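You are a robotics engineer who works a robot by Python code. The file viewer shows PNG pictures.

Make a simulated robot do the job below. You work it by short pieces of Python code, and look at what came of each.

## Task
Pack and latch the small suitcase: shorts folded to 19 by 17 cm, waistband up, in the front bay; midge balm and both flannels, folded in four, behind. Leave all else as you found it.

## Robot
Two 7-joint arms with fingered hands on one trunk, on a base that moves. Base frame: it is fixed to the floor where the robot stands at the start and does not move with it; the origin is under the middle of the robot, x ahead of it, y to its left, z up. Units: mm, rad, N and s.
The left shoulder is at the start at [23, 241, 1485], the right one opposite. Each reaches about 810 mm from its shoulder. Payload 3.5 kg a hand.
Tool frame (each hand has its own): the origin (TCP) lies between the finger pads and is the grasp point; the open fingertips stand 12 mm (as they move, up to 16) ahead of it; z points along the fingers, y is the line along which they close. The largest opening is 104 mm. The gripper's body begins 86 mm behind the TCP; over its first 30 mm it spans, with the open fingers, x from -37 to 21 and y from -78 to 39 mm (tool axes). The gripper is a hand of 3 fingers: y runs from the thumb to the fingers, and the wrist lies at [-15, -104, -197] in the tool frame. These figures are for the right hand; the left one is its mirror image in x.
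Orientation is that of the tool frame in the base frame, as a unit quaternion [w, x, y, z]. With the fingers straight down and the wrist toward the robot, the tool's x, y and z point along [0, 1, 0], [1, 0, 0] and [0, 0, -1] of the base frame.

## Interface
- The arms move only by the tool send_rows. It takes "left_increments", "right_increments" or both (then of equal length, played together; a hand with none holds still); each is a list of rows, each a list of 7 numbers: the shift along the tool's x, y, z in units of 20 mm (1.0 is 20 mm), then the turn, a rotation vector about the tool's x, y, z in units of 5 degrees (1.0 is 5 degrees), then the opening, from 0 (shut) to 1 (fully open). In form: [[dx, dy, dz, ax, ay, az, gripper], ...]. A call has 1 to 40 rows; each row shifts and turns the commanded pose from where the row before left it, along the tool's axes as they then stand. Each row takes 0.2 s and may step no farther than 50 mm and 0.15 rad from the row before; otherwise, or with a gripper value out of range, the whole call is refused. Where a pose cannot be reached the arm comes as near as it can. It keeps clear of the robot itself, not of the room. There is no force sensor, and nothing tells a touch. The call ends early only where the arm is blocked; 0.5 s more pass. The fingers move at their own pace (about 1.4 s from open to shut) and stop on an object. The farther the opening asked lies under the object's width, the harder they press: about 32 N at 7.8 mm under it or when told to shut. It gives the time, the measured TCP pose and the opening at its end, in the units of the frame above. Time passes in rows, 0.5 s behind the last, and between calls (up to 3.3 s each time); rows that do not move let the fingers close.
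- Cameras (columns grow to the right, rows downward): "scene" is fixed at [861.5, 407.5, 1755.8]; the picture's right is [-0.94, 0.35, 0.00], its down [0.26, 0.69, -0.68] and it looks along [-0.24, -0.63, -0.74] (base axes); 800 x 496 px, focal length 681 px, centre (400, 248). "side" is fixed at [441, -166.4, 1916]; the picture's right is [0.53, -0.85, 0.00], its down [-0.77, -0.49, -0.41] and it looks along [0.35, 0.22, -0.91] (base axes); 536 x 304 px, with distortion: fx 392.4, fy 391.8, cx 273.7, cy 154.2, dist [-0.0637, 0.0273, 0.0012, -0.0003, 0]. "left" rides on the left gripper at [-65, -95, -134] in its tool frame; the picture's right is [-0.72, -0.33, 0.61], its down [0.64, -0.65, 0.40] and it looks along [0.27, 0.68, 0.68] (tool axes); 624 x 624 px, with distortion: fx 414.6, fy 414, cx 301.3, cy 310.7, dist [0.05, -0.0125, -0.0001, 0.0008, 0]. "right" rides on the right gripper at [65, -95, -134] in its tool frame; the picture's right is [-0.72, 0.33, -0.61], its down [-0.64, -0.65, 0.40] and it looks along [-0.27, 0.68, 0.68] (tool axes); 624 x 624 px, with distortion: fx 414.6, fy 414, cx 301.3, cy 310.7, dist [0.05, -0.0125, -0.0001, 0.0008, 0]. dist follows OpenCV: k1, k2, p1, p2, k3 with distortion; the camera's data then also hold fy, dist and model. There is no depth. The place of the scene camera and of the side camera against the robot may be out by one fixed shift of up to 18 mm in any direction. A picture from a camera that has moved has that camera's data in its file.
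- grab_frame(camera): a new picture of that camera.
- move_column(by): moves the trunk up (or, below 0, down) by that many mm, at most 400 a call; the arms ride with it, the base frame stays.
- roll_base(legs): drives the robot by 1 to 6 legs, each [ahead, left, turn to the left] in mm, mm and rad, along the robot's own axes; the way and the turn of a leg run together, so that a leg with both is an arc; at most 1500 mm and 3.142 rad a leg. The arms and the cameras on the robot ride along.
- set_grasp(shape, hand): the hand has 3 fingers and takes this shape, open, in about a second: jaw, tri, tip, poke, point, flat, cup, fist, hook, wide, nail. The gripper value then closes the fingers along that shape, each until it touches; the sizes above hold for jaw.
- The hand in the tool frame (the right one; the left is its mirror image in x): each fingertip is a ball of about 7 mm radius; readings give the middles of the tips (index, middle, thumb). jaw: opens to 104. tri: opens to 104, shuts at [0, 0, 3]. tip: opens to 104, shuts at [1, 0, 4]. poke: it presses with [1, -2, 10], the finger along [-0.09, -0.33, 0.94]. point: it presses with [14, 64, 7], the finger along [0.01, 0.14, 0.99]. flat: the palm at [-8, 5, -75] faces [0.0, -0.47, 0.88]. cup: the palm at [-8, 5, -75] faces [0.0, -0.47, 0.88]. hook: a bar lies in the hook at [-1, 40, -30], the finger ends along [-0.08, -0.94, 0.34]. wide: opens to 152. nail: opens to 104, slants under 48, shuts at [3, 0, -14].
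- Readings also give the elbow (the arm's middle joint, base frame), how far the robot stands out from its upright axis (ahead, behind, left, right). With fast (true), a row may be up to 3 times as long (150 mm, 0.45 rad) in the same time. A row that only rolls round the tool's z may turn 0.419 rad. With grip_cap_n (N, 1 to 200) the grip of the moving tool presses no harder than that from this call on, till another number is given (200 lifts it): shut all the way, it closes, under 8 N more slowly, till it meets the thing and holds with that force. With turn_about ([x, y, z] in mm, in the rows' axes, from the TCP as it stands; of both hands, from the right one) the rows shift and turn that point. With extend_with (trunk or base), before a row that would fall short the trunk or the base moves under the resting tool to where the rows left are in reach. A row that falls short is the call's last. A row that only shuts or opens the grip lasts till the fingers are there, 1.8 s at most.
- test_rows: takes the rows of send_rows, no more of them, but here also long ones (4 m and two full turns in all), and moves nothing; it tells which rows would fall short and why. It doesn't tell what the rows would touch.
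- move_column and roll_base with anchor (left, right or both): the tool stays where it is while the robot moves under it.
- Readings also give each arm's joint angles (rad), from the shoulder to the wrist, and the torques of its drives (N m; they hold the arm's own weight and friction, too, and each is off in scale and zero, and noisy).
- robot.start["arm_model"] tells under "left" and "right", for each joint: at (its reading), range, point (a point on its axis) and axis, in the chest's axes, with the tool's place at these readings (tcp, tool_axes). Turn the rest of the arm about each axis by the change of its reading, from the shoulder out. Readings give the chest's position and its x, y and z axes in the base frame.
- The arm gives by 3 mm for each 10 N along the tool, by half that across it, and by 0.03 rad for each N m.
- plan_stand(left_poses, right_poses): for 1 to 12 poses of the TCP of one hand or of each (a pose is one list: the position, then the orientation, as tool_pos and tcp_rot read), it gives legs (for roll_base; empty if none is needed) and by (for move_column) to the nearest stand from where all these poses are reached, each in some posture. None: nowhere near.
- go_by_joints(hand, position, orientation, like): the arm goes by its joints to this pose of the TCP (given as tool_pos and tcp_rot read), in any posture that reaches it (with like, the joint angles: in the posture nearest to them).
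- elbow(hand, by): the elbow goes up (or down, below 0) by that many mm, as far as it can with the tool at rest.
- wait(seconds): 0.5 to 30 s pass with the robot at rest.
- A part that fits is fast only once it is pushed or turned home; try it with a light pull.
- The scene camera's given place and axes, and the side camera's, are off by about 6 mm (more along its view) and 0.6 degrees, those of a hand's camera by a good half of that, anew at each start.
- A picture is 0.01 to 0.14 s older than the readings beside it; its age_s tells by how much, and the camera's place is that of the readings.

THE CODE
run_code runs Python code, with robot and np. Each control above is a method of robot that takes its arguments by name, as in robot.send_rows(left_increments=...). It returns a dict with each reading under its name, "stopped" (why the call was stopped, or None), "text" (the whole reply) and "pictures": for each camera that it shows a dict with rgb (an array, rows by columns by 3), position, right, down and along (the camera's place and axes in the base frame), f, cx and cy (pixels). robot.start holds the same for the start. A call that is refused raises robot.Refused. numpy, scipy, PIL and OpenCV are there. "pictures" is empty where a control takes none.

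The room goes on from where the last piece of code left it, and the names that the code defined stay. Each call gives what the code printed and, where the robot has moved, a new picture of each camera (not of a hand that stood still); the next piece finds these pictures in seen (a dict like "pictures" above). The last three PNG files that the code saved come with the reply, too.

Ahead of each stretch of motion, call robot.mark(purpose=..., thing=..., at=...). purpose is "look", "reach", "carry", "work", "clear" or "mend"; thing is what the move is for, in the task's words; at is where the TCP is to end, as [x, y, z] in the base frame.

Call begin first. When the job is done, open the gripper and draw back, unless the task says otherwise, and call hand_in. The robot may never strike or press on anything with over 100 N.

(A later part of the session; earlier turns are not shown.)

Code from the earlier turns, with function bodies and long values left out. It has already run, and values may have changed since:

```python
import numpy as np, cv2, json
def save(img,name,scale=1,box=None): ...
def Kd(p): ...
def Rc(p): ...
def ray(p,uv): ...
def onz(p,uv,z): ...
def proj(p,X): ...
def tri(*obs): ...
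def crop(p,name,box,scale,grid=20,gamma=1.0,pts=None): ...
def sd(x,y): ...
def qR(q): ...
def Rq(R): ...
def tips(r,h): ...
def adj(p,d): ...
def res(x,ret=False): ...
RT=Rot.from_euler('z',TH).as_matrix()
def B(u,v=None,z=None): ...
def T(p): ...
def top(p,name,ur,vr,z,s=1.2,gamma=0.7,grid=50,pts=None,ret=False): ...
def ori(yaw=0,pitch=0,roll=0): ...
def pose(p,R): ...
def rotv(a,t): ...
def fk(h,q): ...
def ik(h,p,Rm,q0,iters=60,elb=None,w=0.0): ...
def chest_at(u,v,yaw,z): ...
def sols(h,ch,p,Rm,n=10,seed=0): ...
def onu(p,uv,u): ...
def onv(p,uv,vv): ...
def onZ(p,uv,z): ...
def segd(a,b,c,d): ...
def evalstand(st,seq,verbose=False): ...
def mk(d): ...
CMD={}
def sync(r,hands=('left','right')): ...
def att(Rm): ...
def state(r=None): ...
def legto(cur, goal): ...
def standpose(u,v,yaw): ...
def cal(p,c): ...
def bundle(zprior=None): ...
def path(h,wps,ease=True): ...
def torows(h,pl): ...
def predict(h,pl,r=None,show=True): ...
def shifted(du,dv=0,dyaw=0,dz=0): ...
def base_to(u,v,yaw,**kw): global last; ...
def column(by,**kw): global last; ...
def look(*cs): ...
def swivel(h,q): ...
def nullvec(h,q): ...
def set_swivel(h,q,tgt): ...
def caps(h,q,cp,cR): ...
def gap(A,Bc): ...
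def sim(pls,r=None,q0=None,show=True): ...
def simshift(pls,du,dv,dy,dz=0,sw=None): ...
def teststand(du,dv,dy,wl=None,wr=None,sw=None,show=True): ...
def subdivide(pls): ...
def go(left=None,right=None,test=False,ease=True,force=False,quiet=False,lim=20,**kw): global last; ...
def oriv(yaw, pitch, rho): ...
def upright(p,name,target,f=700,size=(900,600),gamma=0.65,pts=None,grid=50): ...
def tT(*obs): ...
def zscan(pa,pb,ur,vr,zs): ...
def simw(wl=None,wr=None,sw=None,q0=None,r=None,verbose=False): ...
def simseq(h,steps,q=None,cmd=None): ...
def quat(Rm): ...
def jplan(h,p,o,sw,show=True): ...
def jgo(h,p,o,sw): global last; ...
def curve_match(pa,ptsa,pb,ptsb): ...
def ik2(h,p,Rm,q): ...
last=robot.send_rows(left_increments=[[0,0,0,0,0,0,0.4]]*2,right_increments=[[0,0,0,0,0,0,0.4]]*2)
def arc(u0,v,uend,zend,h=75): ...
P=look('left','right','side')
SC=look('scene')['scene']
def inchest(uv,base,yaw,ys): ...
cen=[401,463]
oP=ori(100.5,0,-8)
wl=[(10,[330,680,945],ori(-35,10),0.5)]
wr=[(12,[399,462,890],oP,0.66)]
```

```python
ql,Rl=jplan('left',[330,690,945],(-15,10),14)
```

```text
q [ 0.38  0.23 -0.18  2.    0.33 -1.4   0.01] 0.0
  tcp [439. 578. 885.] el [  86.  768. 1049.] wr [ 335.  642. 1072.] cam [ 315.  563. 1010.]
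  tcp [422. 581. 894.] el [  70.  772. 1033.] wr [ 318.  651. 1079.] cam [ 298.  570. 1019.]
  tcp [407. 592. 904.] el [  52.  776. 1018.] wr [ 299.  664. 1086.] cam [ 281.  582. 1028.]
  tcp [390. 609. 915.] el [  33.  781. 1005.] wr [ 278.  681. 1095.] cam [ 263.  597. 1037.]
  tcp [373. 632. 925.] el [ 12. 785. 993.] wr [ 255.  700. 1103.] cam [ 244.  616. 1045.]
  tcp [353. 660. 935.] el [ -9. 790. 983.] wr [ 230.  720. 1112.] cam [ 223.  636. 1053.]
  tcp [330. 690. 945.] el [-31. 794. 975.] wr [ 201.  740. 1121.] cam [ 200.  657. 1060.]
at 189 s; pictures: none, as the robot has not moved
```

```python
robot.mark(purpose='clear',thing='purple flannel',at=B([330,690,945]).tolist())
jgo('left',[330,690,945],(-15,10),14)
robot.mark(purpose='reach',thing='purple flannel',at=B([400,462,811]).tolist())
go(None,wr)
column(-45)
P=look('left','right','side')
top(P['left'],'a.png',(280,520),(310,620),805,s=2.8,gamma=0.5,grid=20,pts=T(tips(last,'right'))); top(P['right'],'b.png',(280,520),(310,620),805,s=2.8,gamma=0.5,grid=20,pts=T(tips(last,'right')))
```

```text
t 191.2 stopped None base [-176.52  477.6 ] yaw 3.4 chest z 1251.7 out [673.0, 240.0, 367.0, 396.0]
  left [330.8 690.5 944.6] cmd [330.8 690.5 944.6] att [-14.9  10.1   0. ] w 43.1 el [-31. 798. 975.] q [ 0.38  0.24 -0.19  2.    0.34 -1.4   0.02]
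     tips [[358.0, 676.7, 945.5], [362.0, 693.1, 945.3], [302.3, 697.6, 936.4]]
  right [438.8 379.6 883.6] cmd [440. 378. 885.] att [20.1  5.2  0.1] w 44.6 el [  93.  175. 1036.] q [ 0.77  0.33 -0.66  1.4   0.43 -1.07  0.3 ]
     tips [[463.6, 395.9, 882.5], [469.7, 379.6, 882.3], [410.7, 370.1, 878.3]]
rows split 12 16
t 194.7 stopped None base [-176.52  477.6 ] yaw 3.4 chest z 1251.7 out [623.0, 240.0, 367.0, 343.0]
  left [330.9 690.3 944.4] cmd [330.8 690.5 944.6] att [-14.9  10.   -0.1] w 43.1 el [-31. 798. 975.] q [ 0.38  0.24 -0.19  2.    0.34 -1.4   0.02]
     tips [[358.1, 676.5, 945.3], [362.0, 692.8, 945.0], [302.3, 697.4, 936.3]]
  right [399.4 464.3 888.9] cmd [399. 462. 890.] att [100.4   0.3  -8.1] w 66.3 el [ 156.  233. 1103.] q [ 1.09  0.16 -0.84  0.86  1.33 -1.27 -1.35]
     tips [[386.7, 504.0, 884.6], [402.8, 507.2, 885.5], [407.1, 422.7, 885.8]]
t 195.9 stopped None base [-176.62  477.63] yaw 3.4 chest z 1207.0 out [624.0, 240.0, 405.0, 331.0]
  left [329.  689.3 901.4] cmd [329.  689.3 901.4] att [-14.9  10.1   0.1] w 43.1 el [-22. 829. 937.] q [ 0.41  0.36 -0.28  2.05  0.38 -1.37  0.15]
     tips [[356.2, 675.6, 902.4], [360.2, 691.9, 902.1], [300.5, 696.5, 893.2]]
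  right [399.9 461.2 845.5] cmd [399.9 461.2 845.5] att [100.3   0.   -7.9] w 66.5 el [ 152.  244. 1029.] q [ 1.01  0.11 -0.61  0.96  1.12 -1.39 -1.33]
     tips [[387.2, 500.9, 841.0], [403.4, 504.1, 841.9], [407.4, 419.6, 842.7]]
chest [-130.48  483.05 1207.  ] [0.9331, 0.3364, -0.1267]
at 196 s; pictures: scene, right, left, side, a.png, b.png
```

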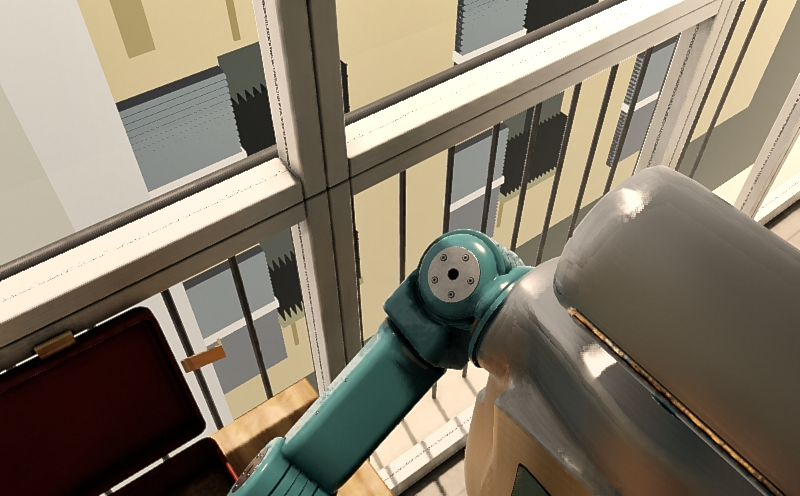

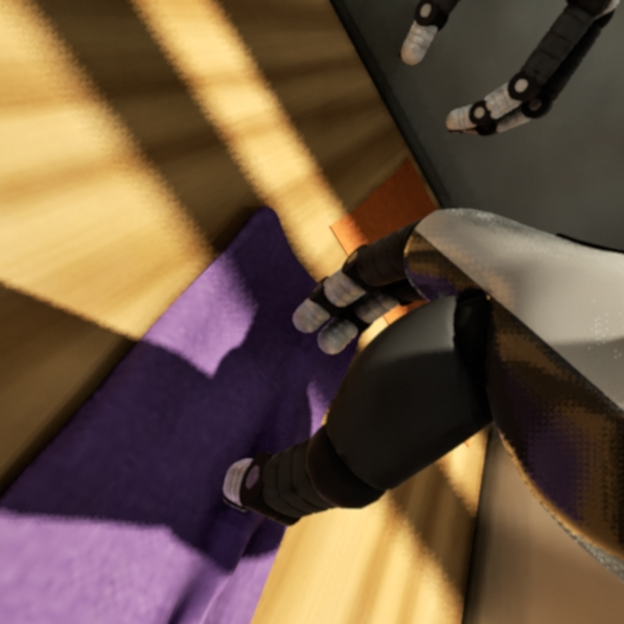

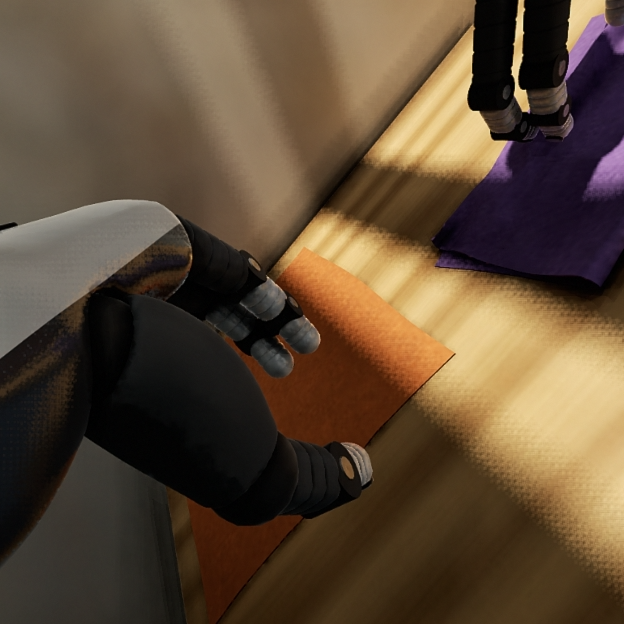

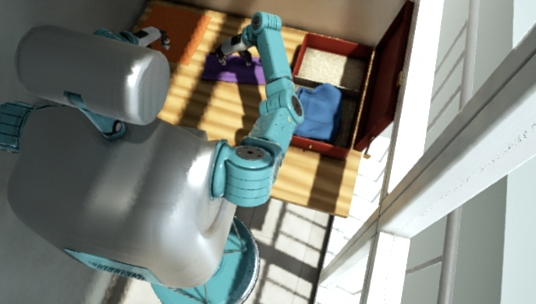

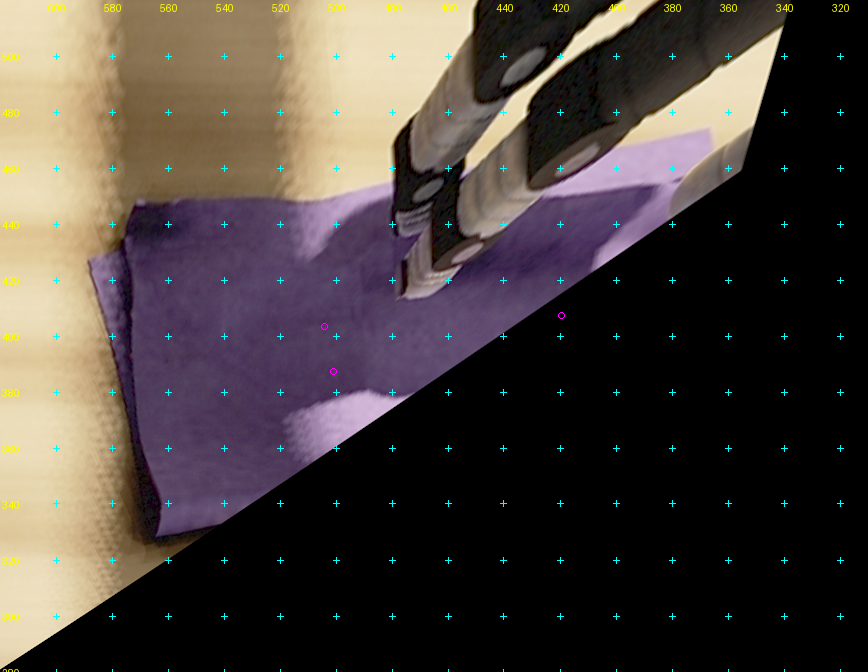

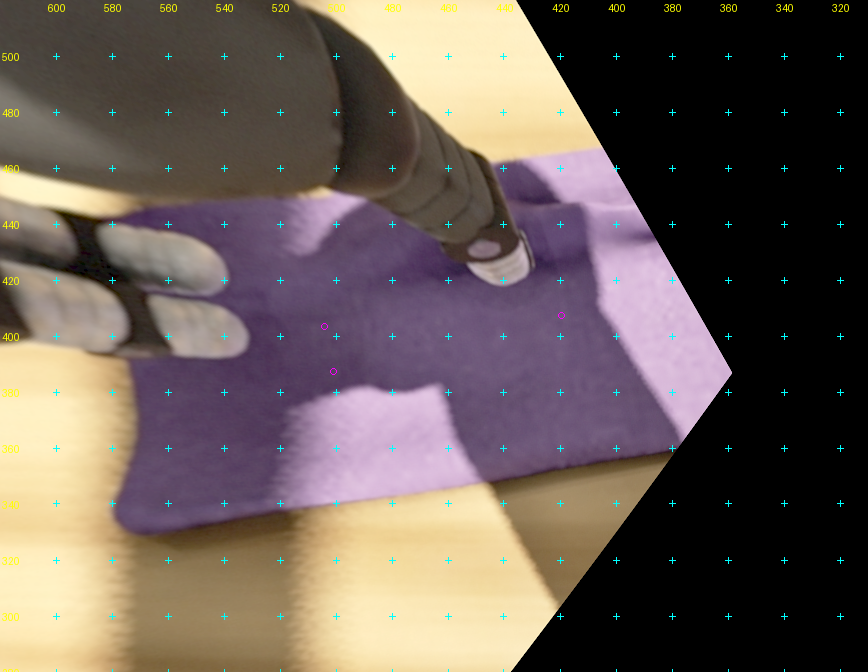

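```python
go(None,[(3,[399,462,811.5],oP,None)])
robot.mark(purpose='work',thing='purple flannel',at=B([399,455,905]).tolist())
go(None,[(1,None,None,0.0),(5,None,None,None),(3,[399,462,850],None,None)],grip_cap_n=12)
P=look('left','right','side')
UL=upright(P['left'],'a.png',[400,462,840],f=900,size=(900,600),gamma=0.5); UR=upright(P['right'],'b.png',[400,462,830],f=600,size=(900,600),gamma=0.5); crop(P['side'],'c.png',(180,10,300,110),7,grid=20,gamma=0.6)
```

```text
t 197.1 stopped None base [-176.52  477.6 ] yaw 3.4 chest z 1207.0 out [620.0, 240.0, 405.0, 324.0]
  left [329.1 689.2 901. ] cmd [329.  689.3 901.4] att [-14.9  10.   -0.1] w 43.1 el [-22. 829. 937.] q [ 0.41  0.36 -0.28  2.05  0.38 -1.37  0.15]
     tips [[356.3, 675.5, 901.9], [360.2, 691.8, 901.6], [300.5, 696.4, 892.9]]
  right [398.3 464.4 812.1] cmd [399.  462.  811.5] att [100.9   0.5  -8.3] w 66.6 el [ 149.  249. 1026.] q [ 0.99  0.09 -0.62  0.87  1.12 -1.33 -1.43]
     tips [[385.3, 504.0, 807.9], [401.3, 507.4, 808.9], [406.3, 422.9, 808.9]]
t 199.4 stopped None base [-176.62  477.63] yaw 3.4 chest z 1206.9 out [623.0, 240.0, 405.0, 332.0]
  left [329.5 689.2 900. ] cmd [329.  689.3 901.4] att [-14.9  10.   -0.1] w 43.1 el [-22. 829. 937.] q [ 0.41  0.36 -0.28  2.05  0.38 -1.37  0.15]
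     tips [[356.7, 675.5, 900.9], [360.7, 691.8, 900.6], [301.0, 696.4, 891.9]]
  right [398.3 463.1 850.3] cmd [399. 462. 850.] att [100.8   0.3  -8.1] w 14.5 el [ 152.  243. 1029.] q [ 1.01  0.12 -0.61  0.98  1.12 -1.4  -1.33]
     tips [[390.0, 477.2, 845.6], [408.5, 472.4, 847.9], [402.6, 446.5, 847.1]]
at 200 s; pictures: scene, right, side, a.png, b.png, c.png
```

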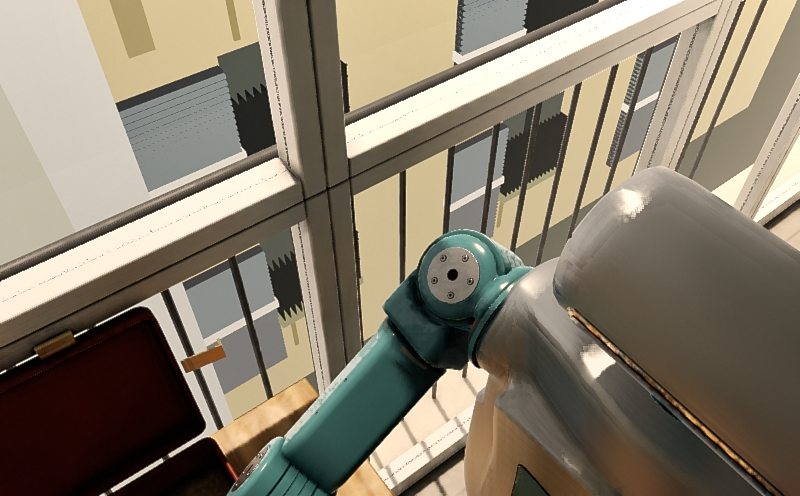

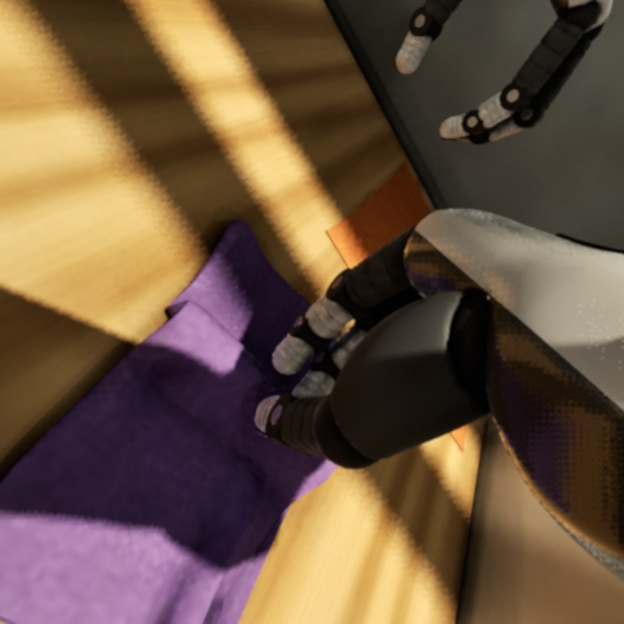

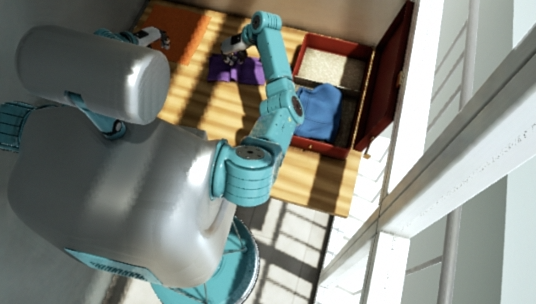

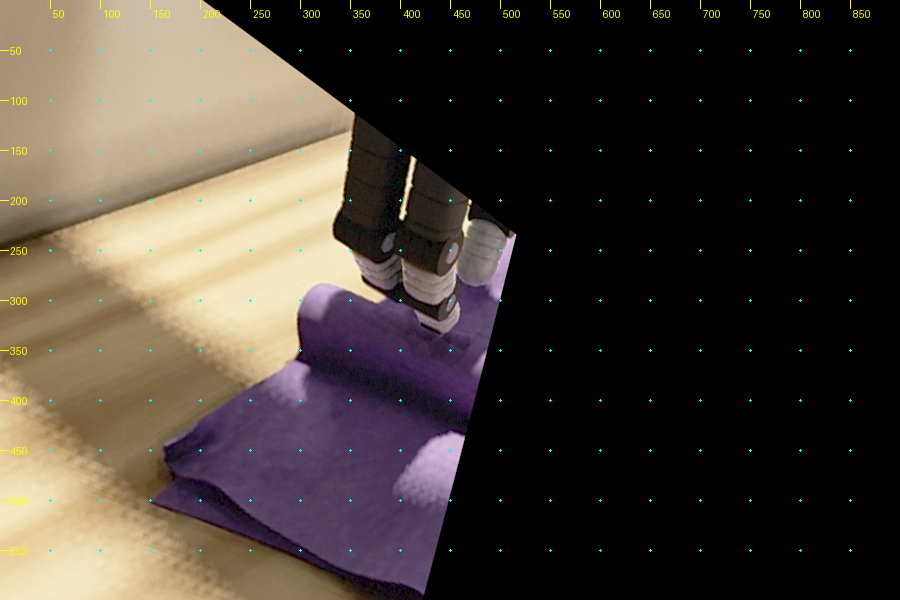

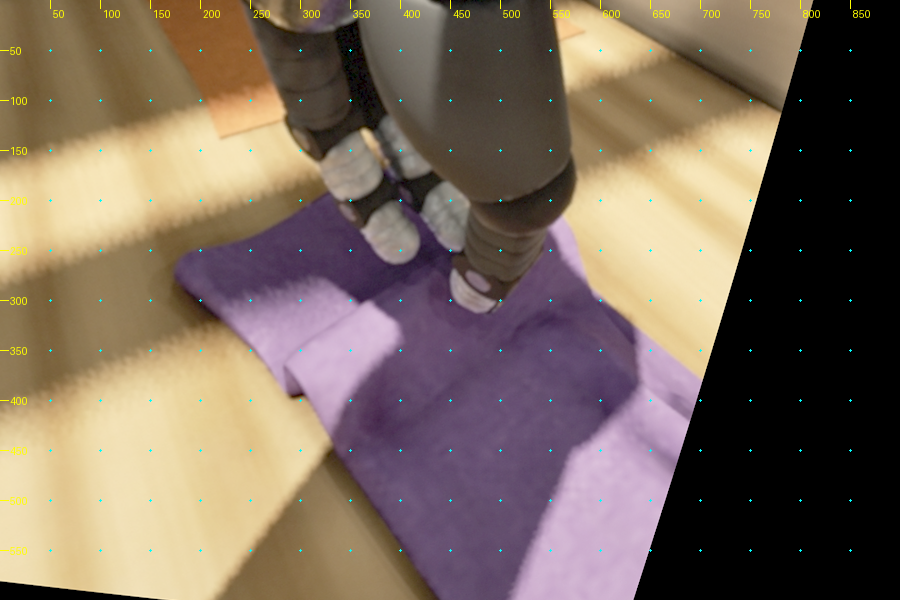

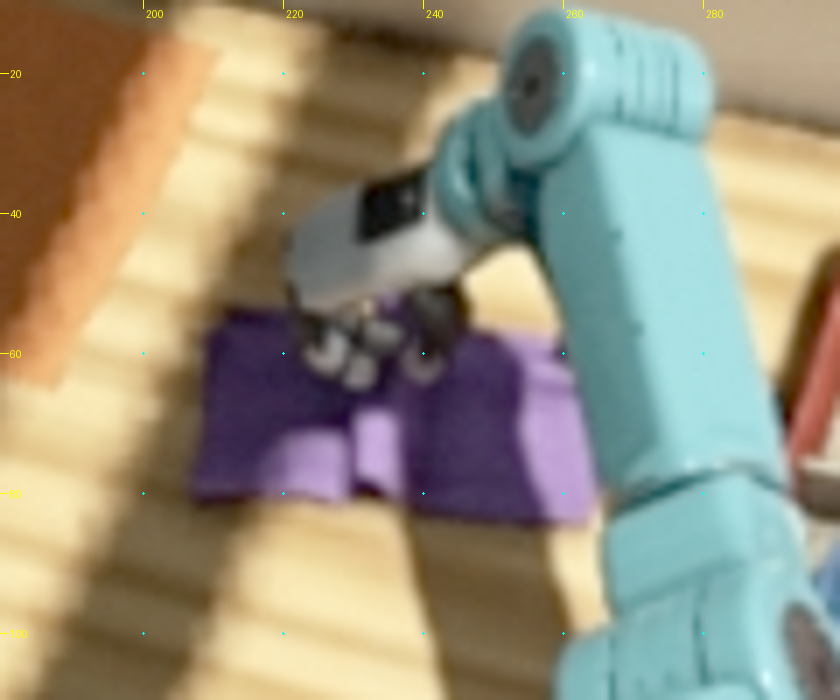

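```python
P=look('left','right','side')
top(P['side'],'a.png',(280,520),(310,620),806,s=2.8,gamma=0.5,grid=20); top(P['right'],'b.png',(280,520),(310,620),806,s=2.8,gamma=0.5,grid=20); top(P['left'],'c.png',(280,520),(310,620),806,s=2.8,gamma=0.5,grid=20)
print(onZ(UL,(298,360),806),onZ(UL,(460,420),806),onZ(UR,(288,393),805),onZ(UR,(335,440),806),onZ(UL,(152,502),804))
```

```text
[449.35 496.32 806.  ] [379.15 478.12 806.  ] [343.71 473.57 805.  ] [349.88 448.91 806.  ] [422.93 575.   804.  ]
at 200 s; pictures: a.png, b.png, c.png
```

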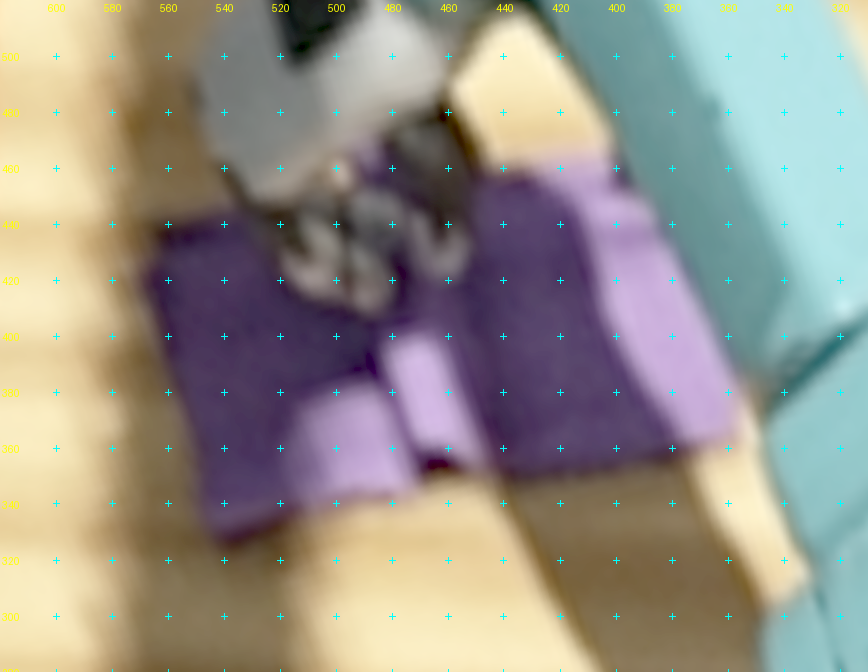

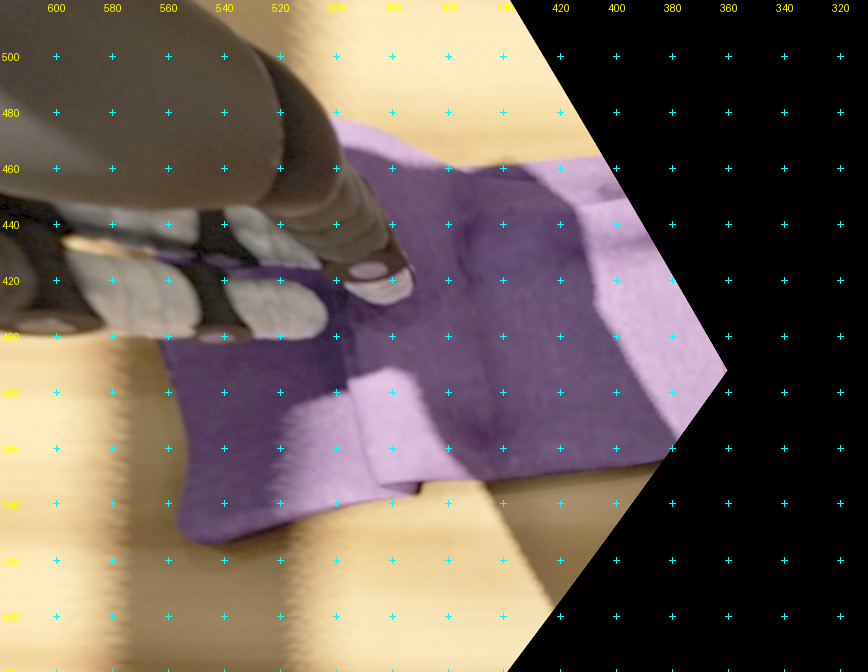

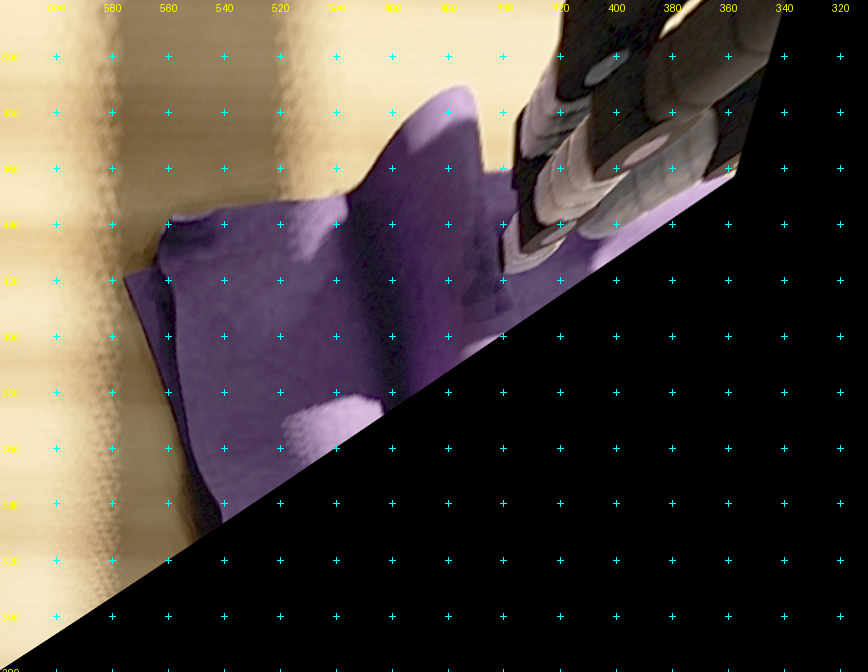

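```python
robot.mark(purpose='mend',thing='purple flannel',at=B([399,465,814]).tolist())
go(None,[(3,[399,465,848],ori(102,0,-8),0.55),(3,[399,465,813.5],None,None),(1,None,None,0.0),(3,None,None,None)],grip_cap_n=20)
print(last['right_width'])
if last['right_width']<4:
    robot.mark(purpose='work',thing='purple flannel',at=B([390,440,930]).tolist())
    go(None,[(6,[395,455,925],ori(92,0,-4),None)])
P=look('left','right','side')
UL=upright(P['left'],'a.png',[400,462,870],f=800,size=(900,600),gamma=0.5); UR=upright(P['right'],'b.png',[400,462,880],f=600,size=(900,600),gamma=0.5); crop(P['side'],'c.png',(180,10,300,110),7,grid=20,gamma=0.6)
```

```text
t 202.7 stopped None base [-176.52  477.6 ] yaw 3.4 chest z 1206.9 out [622.0, 240.0, 405.0, 319.0]
  left [329.3 689.3 900. ] cmd [329.  689.3 901.4] att [-14.9  10.   -0.1] w 43.1 el [-22. 829. 937.] q [ 0.41  0.36 -0.28  2.05  0.38 -1.37  0.15]
     tips [[356.5, 675.5, 900.9], [360.5, 691.8, 900.6], [300.8, 696.4, 891.9]]
  right [397.9 467.7 814.7] cmd [399.  465.  813.5] att [102.1   0.5  -8.2] w 22.8 el [ 149.  252. 1028.] q [ 1.    0.07 -0.61  0.85  1.12 -1.33 -1.45]
     tips [[389.8, 485.4, 810.3], [406.0, 487.6, 812.2], [402.1, 446.0, 811.0]]
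22.8
at 203 s; pictures: scene, right, side, a.png, b.png, c.png
```

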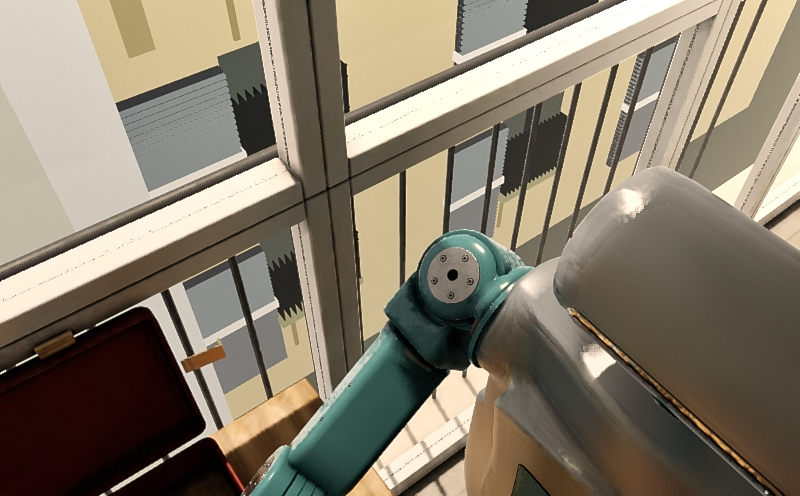

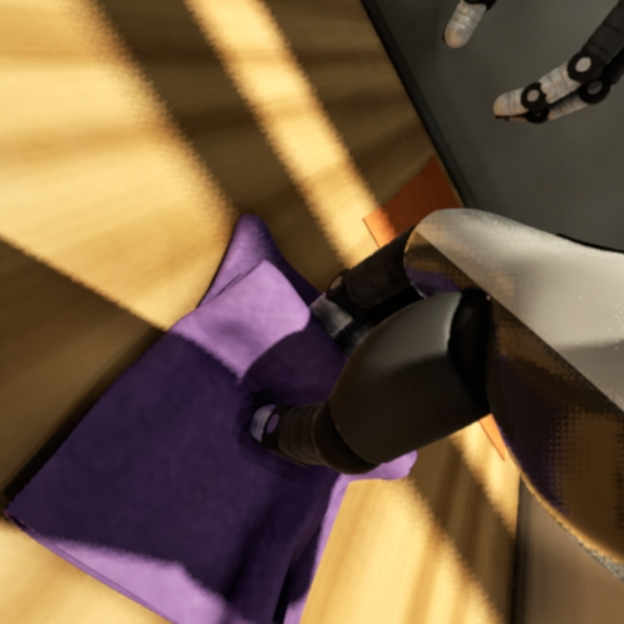

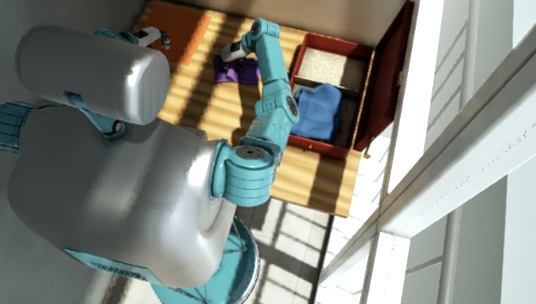

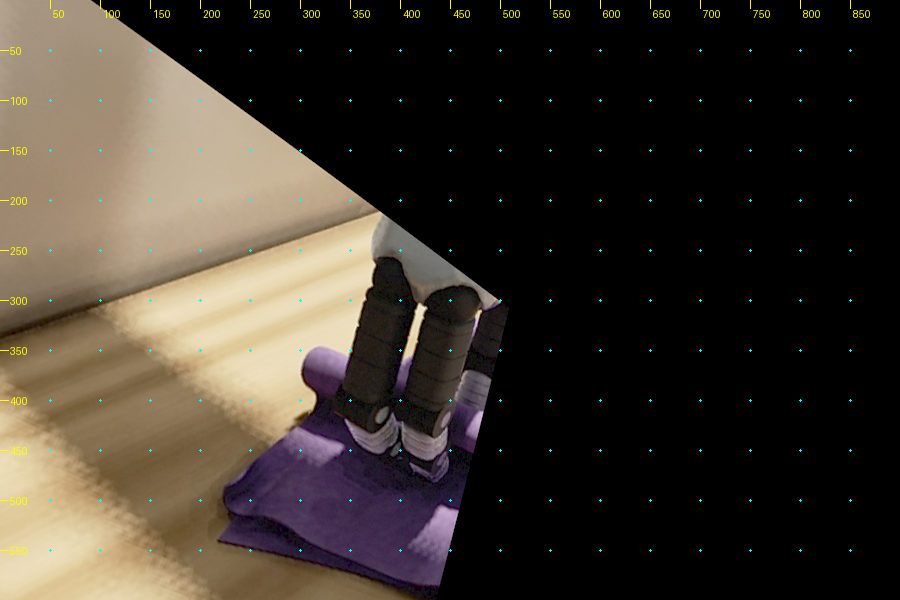

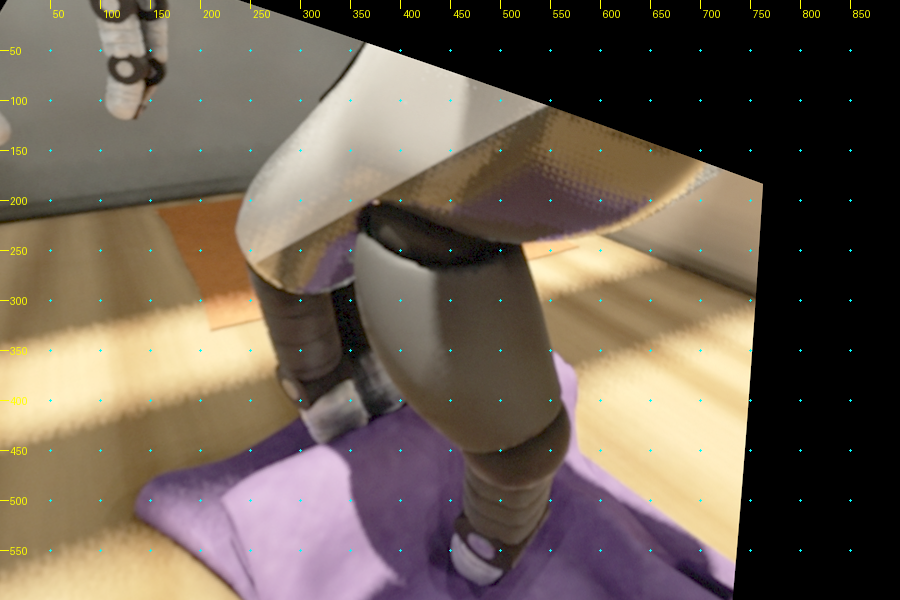

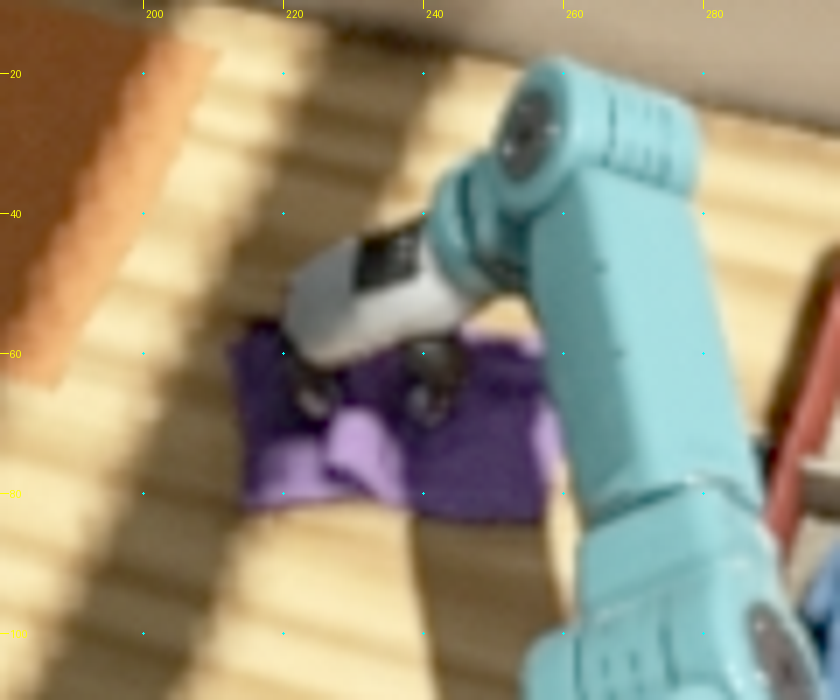

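```python
def grip(**g):
    global last
    kw={k:g.pop(k) for k in list(g) if k not in('left','right')}
    last=robot.send_rows(**{h+'_increments':[[0,0,0,0,0,0,float(x)]] for h,x in g.items()},**kw)
    for h,x in g.items(): CMD[h][2]=float(x)
    print('t',last['time'],last['stopped'],{h:last[h+'_width'] for h in g})
grip(right=0.0)
if last['right_width']<6:
    robot.mark(purpose='work',thing='purple flannel',at=B([395,455,925]).tolist())
    go(None,[(6,[395,455,925],ori(92,0,-4),None)])
P=look('left','right','side')
UL=upright(P['left'],'a.png',[400,462,870],f=800,size=(900,600),gamma=0.5); UR=upright(P['right'],'b.png',[400,462,890],f=600,size=(900,600),gamma=0.5); crop(P['side'],'c.png',(180,10,300,110),7,grid=20,gamma=0.6)
```

```text
t 204.6 None {'right': 0.0}
t 206.2 stopped None base [-176.52  477.6 ] yaw 3.4 chest z 1206.9 out [621.0, 240.0, 405.0, 344.0]
  left [329.5 689.3 899.9] cmd [329.  689.3 901.4] att [-14.9  10.   -0.1] w 43.1 el [-22. 829. 937.] q [ 0.41  0.36 -0.28  2.05  0.38 -1.37  0.15]
     tips [[356.7, 675.6, 900.8], [360.7, 691.9, 900.5], [301.0, 696.5, 891.8]]
  right [394.8 454.4 924.4] cmd [395. 455. 925.] att [92.2  0.  -4. ] w 0.0 el [ 161.  227. 1045.] q [ 1.06  0.16 -0.56  1.18  1.1  -1.55 -1.  ]
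     tips [[389.1, 457.5, 921.1], [408.1, 455.9, 920.4], [396.5, 444.8, 921.1]]
at 206 s; pictures: scene, right, side, a.png, b.png, c.png
```

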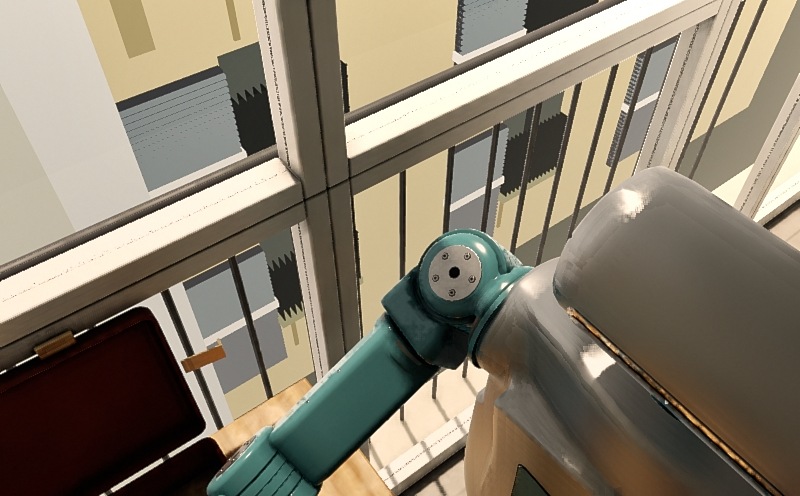

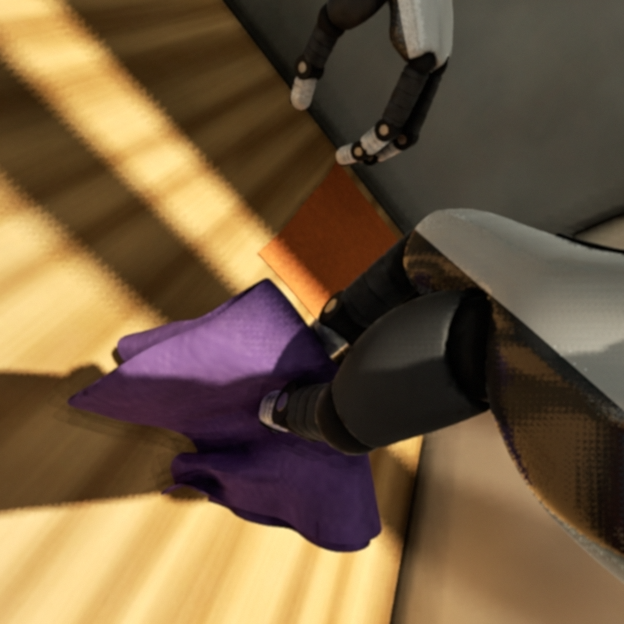

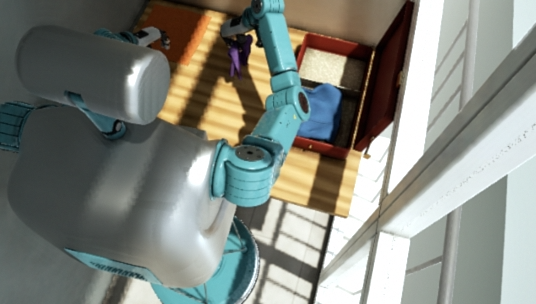

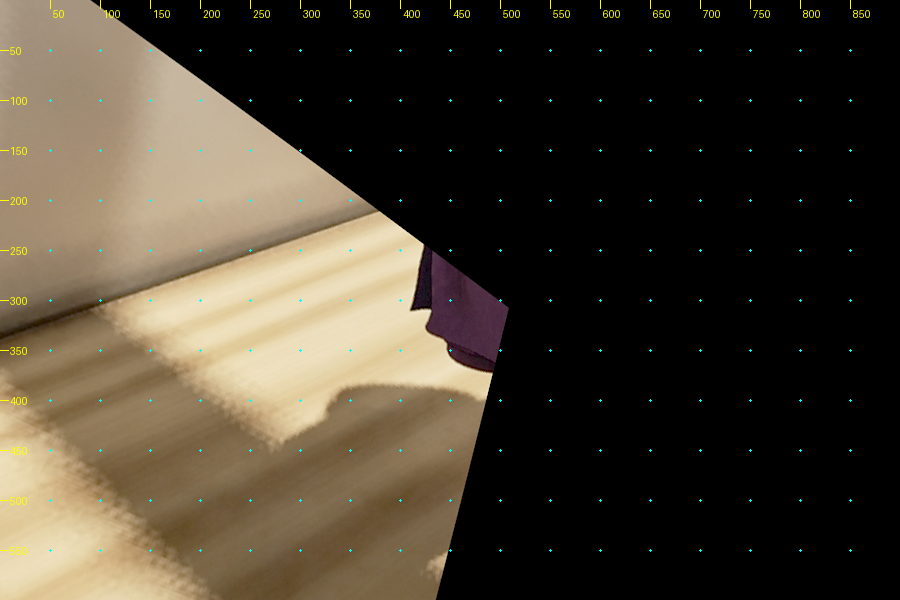

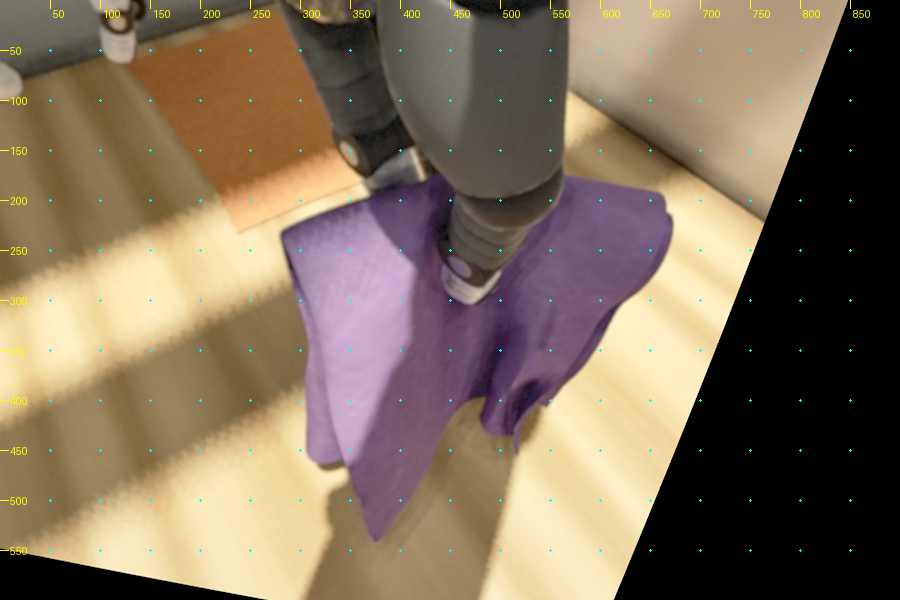

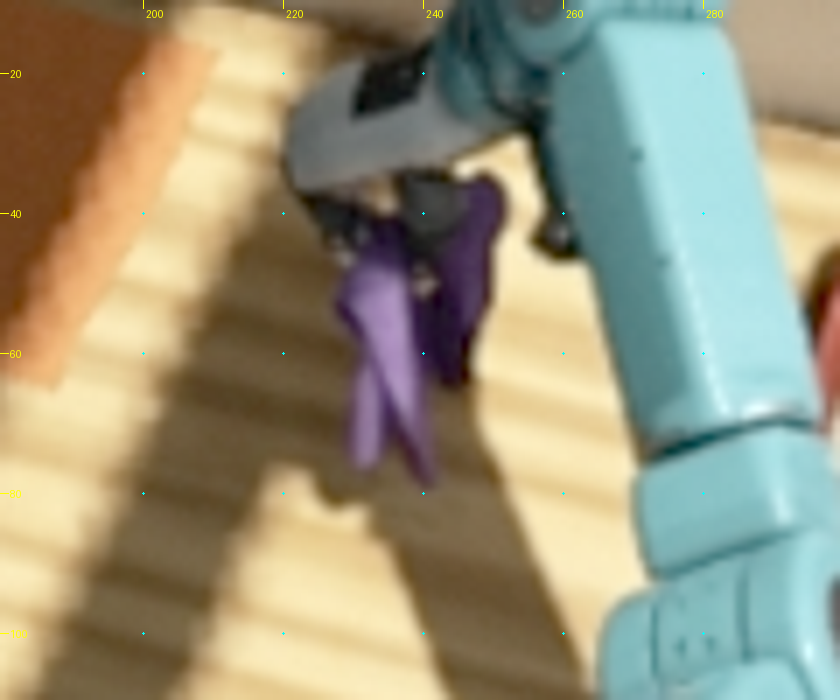

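```python
wr=[(5,[400,400,985],ori(60,8,0),None),(8,[412,130,990],ori(-3,12),None),(4,[418,117,908],ori(-3,8),None),(3,[465,117,868],None,None),(4,[514,117,826],ori(-3,8),None)]
go(None,wr,test=True); simw(None,wr,verbose=4);
```

```text
rows split 24 27
every row is in reach
 sim {'wall': 403.0, 'win': 37.0, 'back': 71.0, 'gap': 173.0, 'mg': 0.47, 'low': 883.0}
    right end el [ 104.  136. 1005.] wr [ 383.  109. 1007.] [ 0.79  0.42 -0.14  1.01  0.42 -0.89 -0.  ] swivel 23.0
right 3 [399. 416. 978.] el [ 141.  186. 1025.] wr [ 359.  296. 1162.] [ 0.95  0.28 -0.42  1.52  1.01 -1.51 -0.52] 0.0 29
right 7 [404. 300. 988.] el [  93.  123. 1001.] wr [ 303.  209. 1166.] [ 0.76  0.48 -0.23  1.82  0.82 -1.47 -0.13] 0.0 29
right 11 [410. 144. 990.] el [  48.   74. 1000.] wr [ 272.  113. 1163.] [ 0.59  0.63  0.02  1.86  0.64 -1.43  0.1 ] 0.0 29
right 15 [416. 118. 930.] el [ 32.  83. 982.] wr [ 281.  110. 1108.] [ 0.5   0.59  0.01  1.77  0.48 -1.33  0.2 ] 0.0 29
right 19 [465. 117. 868.] el [ 61. 108. 984.] wr [ 334.  109. 1049.] [ 0.62  0.51 -0.08  1.42  0.43 -1.11  0.11] 0.0 27
right 23 [514. 117. 826.] el [ 104.  135. 1005.] wr [ 383.  109. 1007.] [ 0.8   0.43 -0.14  1.01  0.42 -0.89  0.  ] 0.0 24
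 sim {'wall': 403.0, 'win': 37.0, 'back': 71.0, 'gap': 173.0, 'mg': 0.47, 'low': 883.0}
    right end el [ 104.  135. 1005.] wr [ 383.  109. 1007.] [ 0.8   0.43 -0.14  1.01  0.42 -0.89  0.  ] swivel 24.0
at 207 s; pictures: scene, side
```

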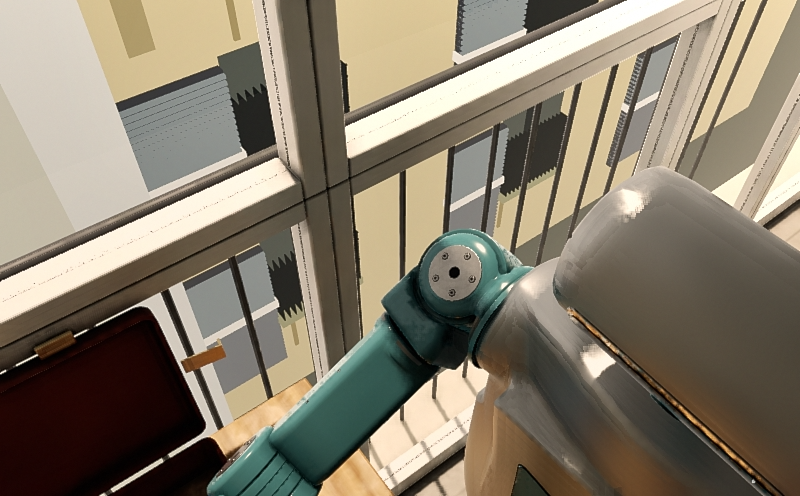

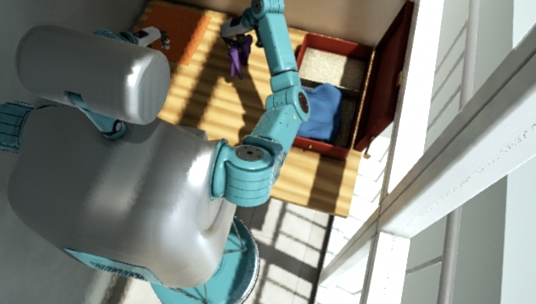

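```python
robot.mark(purpose='carry',thing='purple flannel',at=B([514,117,826]).tolist())
go(None,[(5,[400,400,982],ori(55,8,0),None),(8,[415,185,985],ori(-12,10),None)])
wr=[(4,[420,119,915],ori(-10,8),None),(3,[465,117,868],None,None),(4,[514,117,826],ori(-6,8),None)]
simw(None,wr,verbose=2);
P=look('right','side')
UR=upright(P['right'],'a.png',[450,150,880],f=600,size=(900,700),gamma=0.5)
```

```text
rows split 13 20
t 211.8 stopped None base [-176.52  477.6 ] yaw 3.4 chest z 1206.9 out [606.0, 240.0, 405.0, 444.0]
  left [329.5 689.2 899.9] cmd [329.  689.3 901.4] att [-14.9  10.   -0.1] w 43.1 el [-22. 829. 937.] q [ 0.41  0.36 -0.28  2.05  0.38 -1.37  0.15]
     tips [[356.7, 675.5, 900.8], [360.7, 691.8, 900.5], [301.0, 696.4, 891.8]]
  right [414.8 184.5 982.6] cmd [415. 185. 985.] att [-11.8   9.9   0.1] w 0.0 el [ 76. 120. 984.] q [ 0.66  0.48 -0.15  1.92  0.23 -1.61  0.46]
     tips [[419.6, 189.4, 980.3], [413.9, 171.4, 977.9], [405.9, 185.2, 977.6]]
right 1 [416. 153. 958.] el [ 55. 104. 983.] wr [ 281.  164. 1136.] [ 0.59  0.53 -0.09  1.87  0.28 -1.51  0.41] 0.0 28
right 3 [420. 119. 915.] el [ 37.  92. 979.] wr [ 289.  127. 1096.] [ 0.52  0.56 -0.04  1.75  0.35 -1.35  0.33] 0.0 29
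right 5 [448. 117. 882.] el [ 50. 105. 979.] wr [ 316.  125. 1063.] [ 0.57  0.52 -0.08  1.57  0.32 -1.21  0.3 ] 0.0 28
right 7 [480. 117. 854.] el [ 73. 119. 987.] wr [ 349.  122. 1035.] [ 0.66  0.48 -0.13  1.33  0.32 -1.07  0.24] 0.0 27
right 9 [509. 117. 830.] el [  98.  131. 1001.] wr [ 377.  117. 1011.] [ 0.77  0.44 -0.17  1.08  0.36 -0.92  0.13] 0.0 26
 sim {'wall': 601.0, 'win': 55.0, 'back': 72.0, 'gap': 354.0, 'mg': 0.42, 'low': 883.0}
    right end el [ 103.  134. 1004.] wr [ 382.  116. 1007.] [ 0.79  0.43 -0.18  1.03  0.37 -0.89  0.11] swivel 25.0
at 212 s; pictures: scene, right, side, a.png
```

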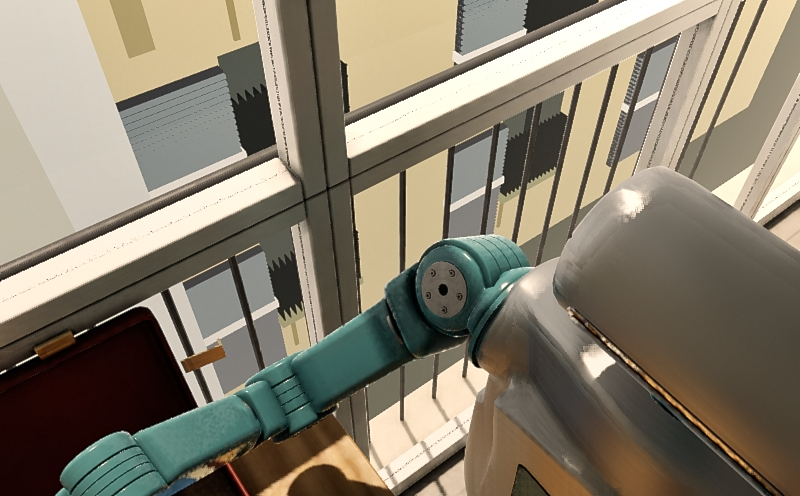

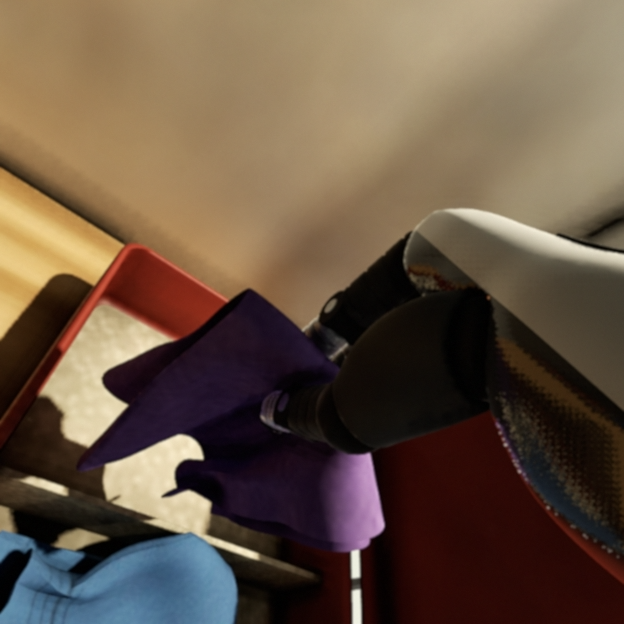

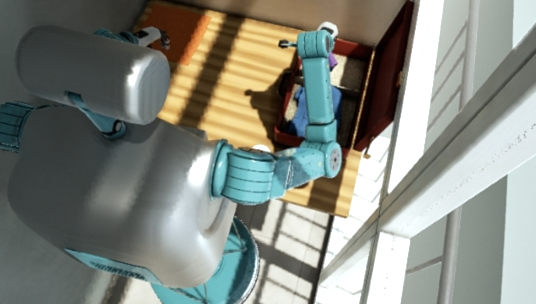

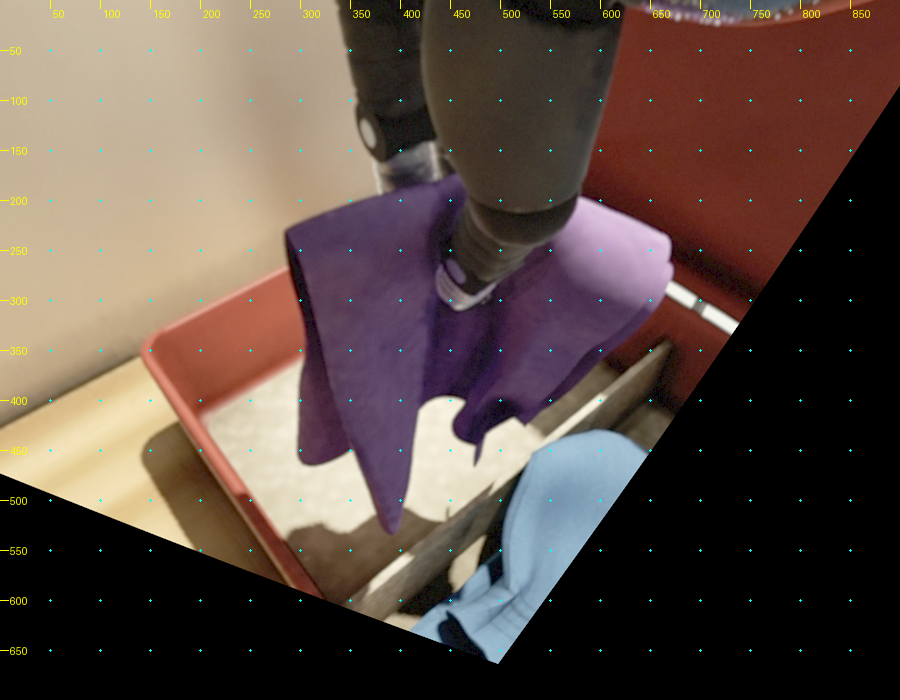

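```python
go(None,wr)
P=look('right','side')
top(P['right'],'a.png',(370,590),(20,290),812,s=3,gamma=0.45,grid=20)
```

```text
t 214.7 stopped None base [-176.62  477.63] yaw 3.4 chest z 1206.9 out [705.0, 240.0, 405.0, 439.0]
  left [329.4 689.1 900. ] cmd [329.  689.3 901.4] att [-14.9  10.   -0.1] w 43.1 el [-22. 829. 937.] q [ 0.41  0.36 -0.28  2.05  0.38 -1.37  0.15]
     tips [[356.6, 675.4, 900.9], [360.5, 691.7, 900.6], [300.8, 696.3, 891.9]]
  right [515.9 120.  826.4] cmd [514. 117. 826.] att [-6.   7.9  0.2] w 0.0 el [ 104.  136. 1003.] q [ 0.8   0.42 -0.17  1.02  0.37 -0.89  0.1 ]
     tips [[520.2, 125.4, 824.0], [516.2, 106.9, 821.6], [506.8, 119.9, 821.7]]
at 215 s; pictures: scene, right, side, a.png
```

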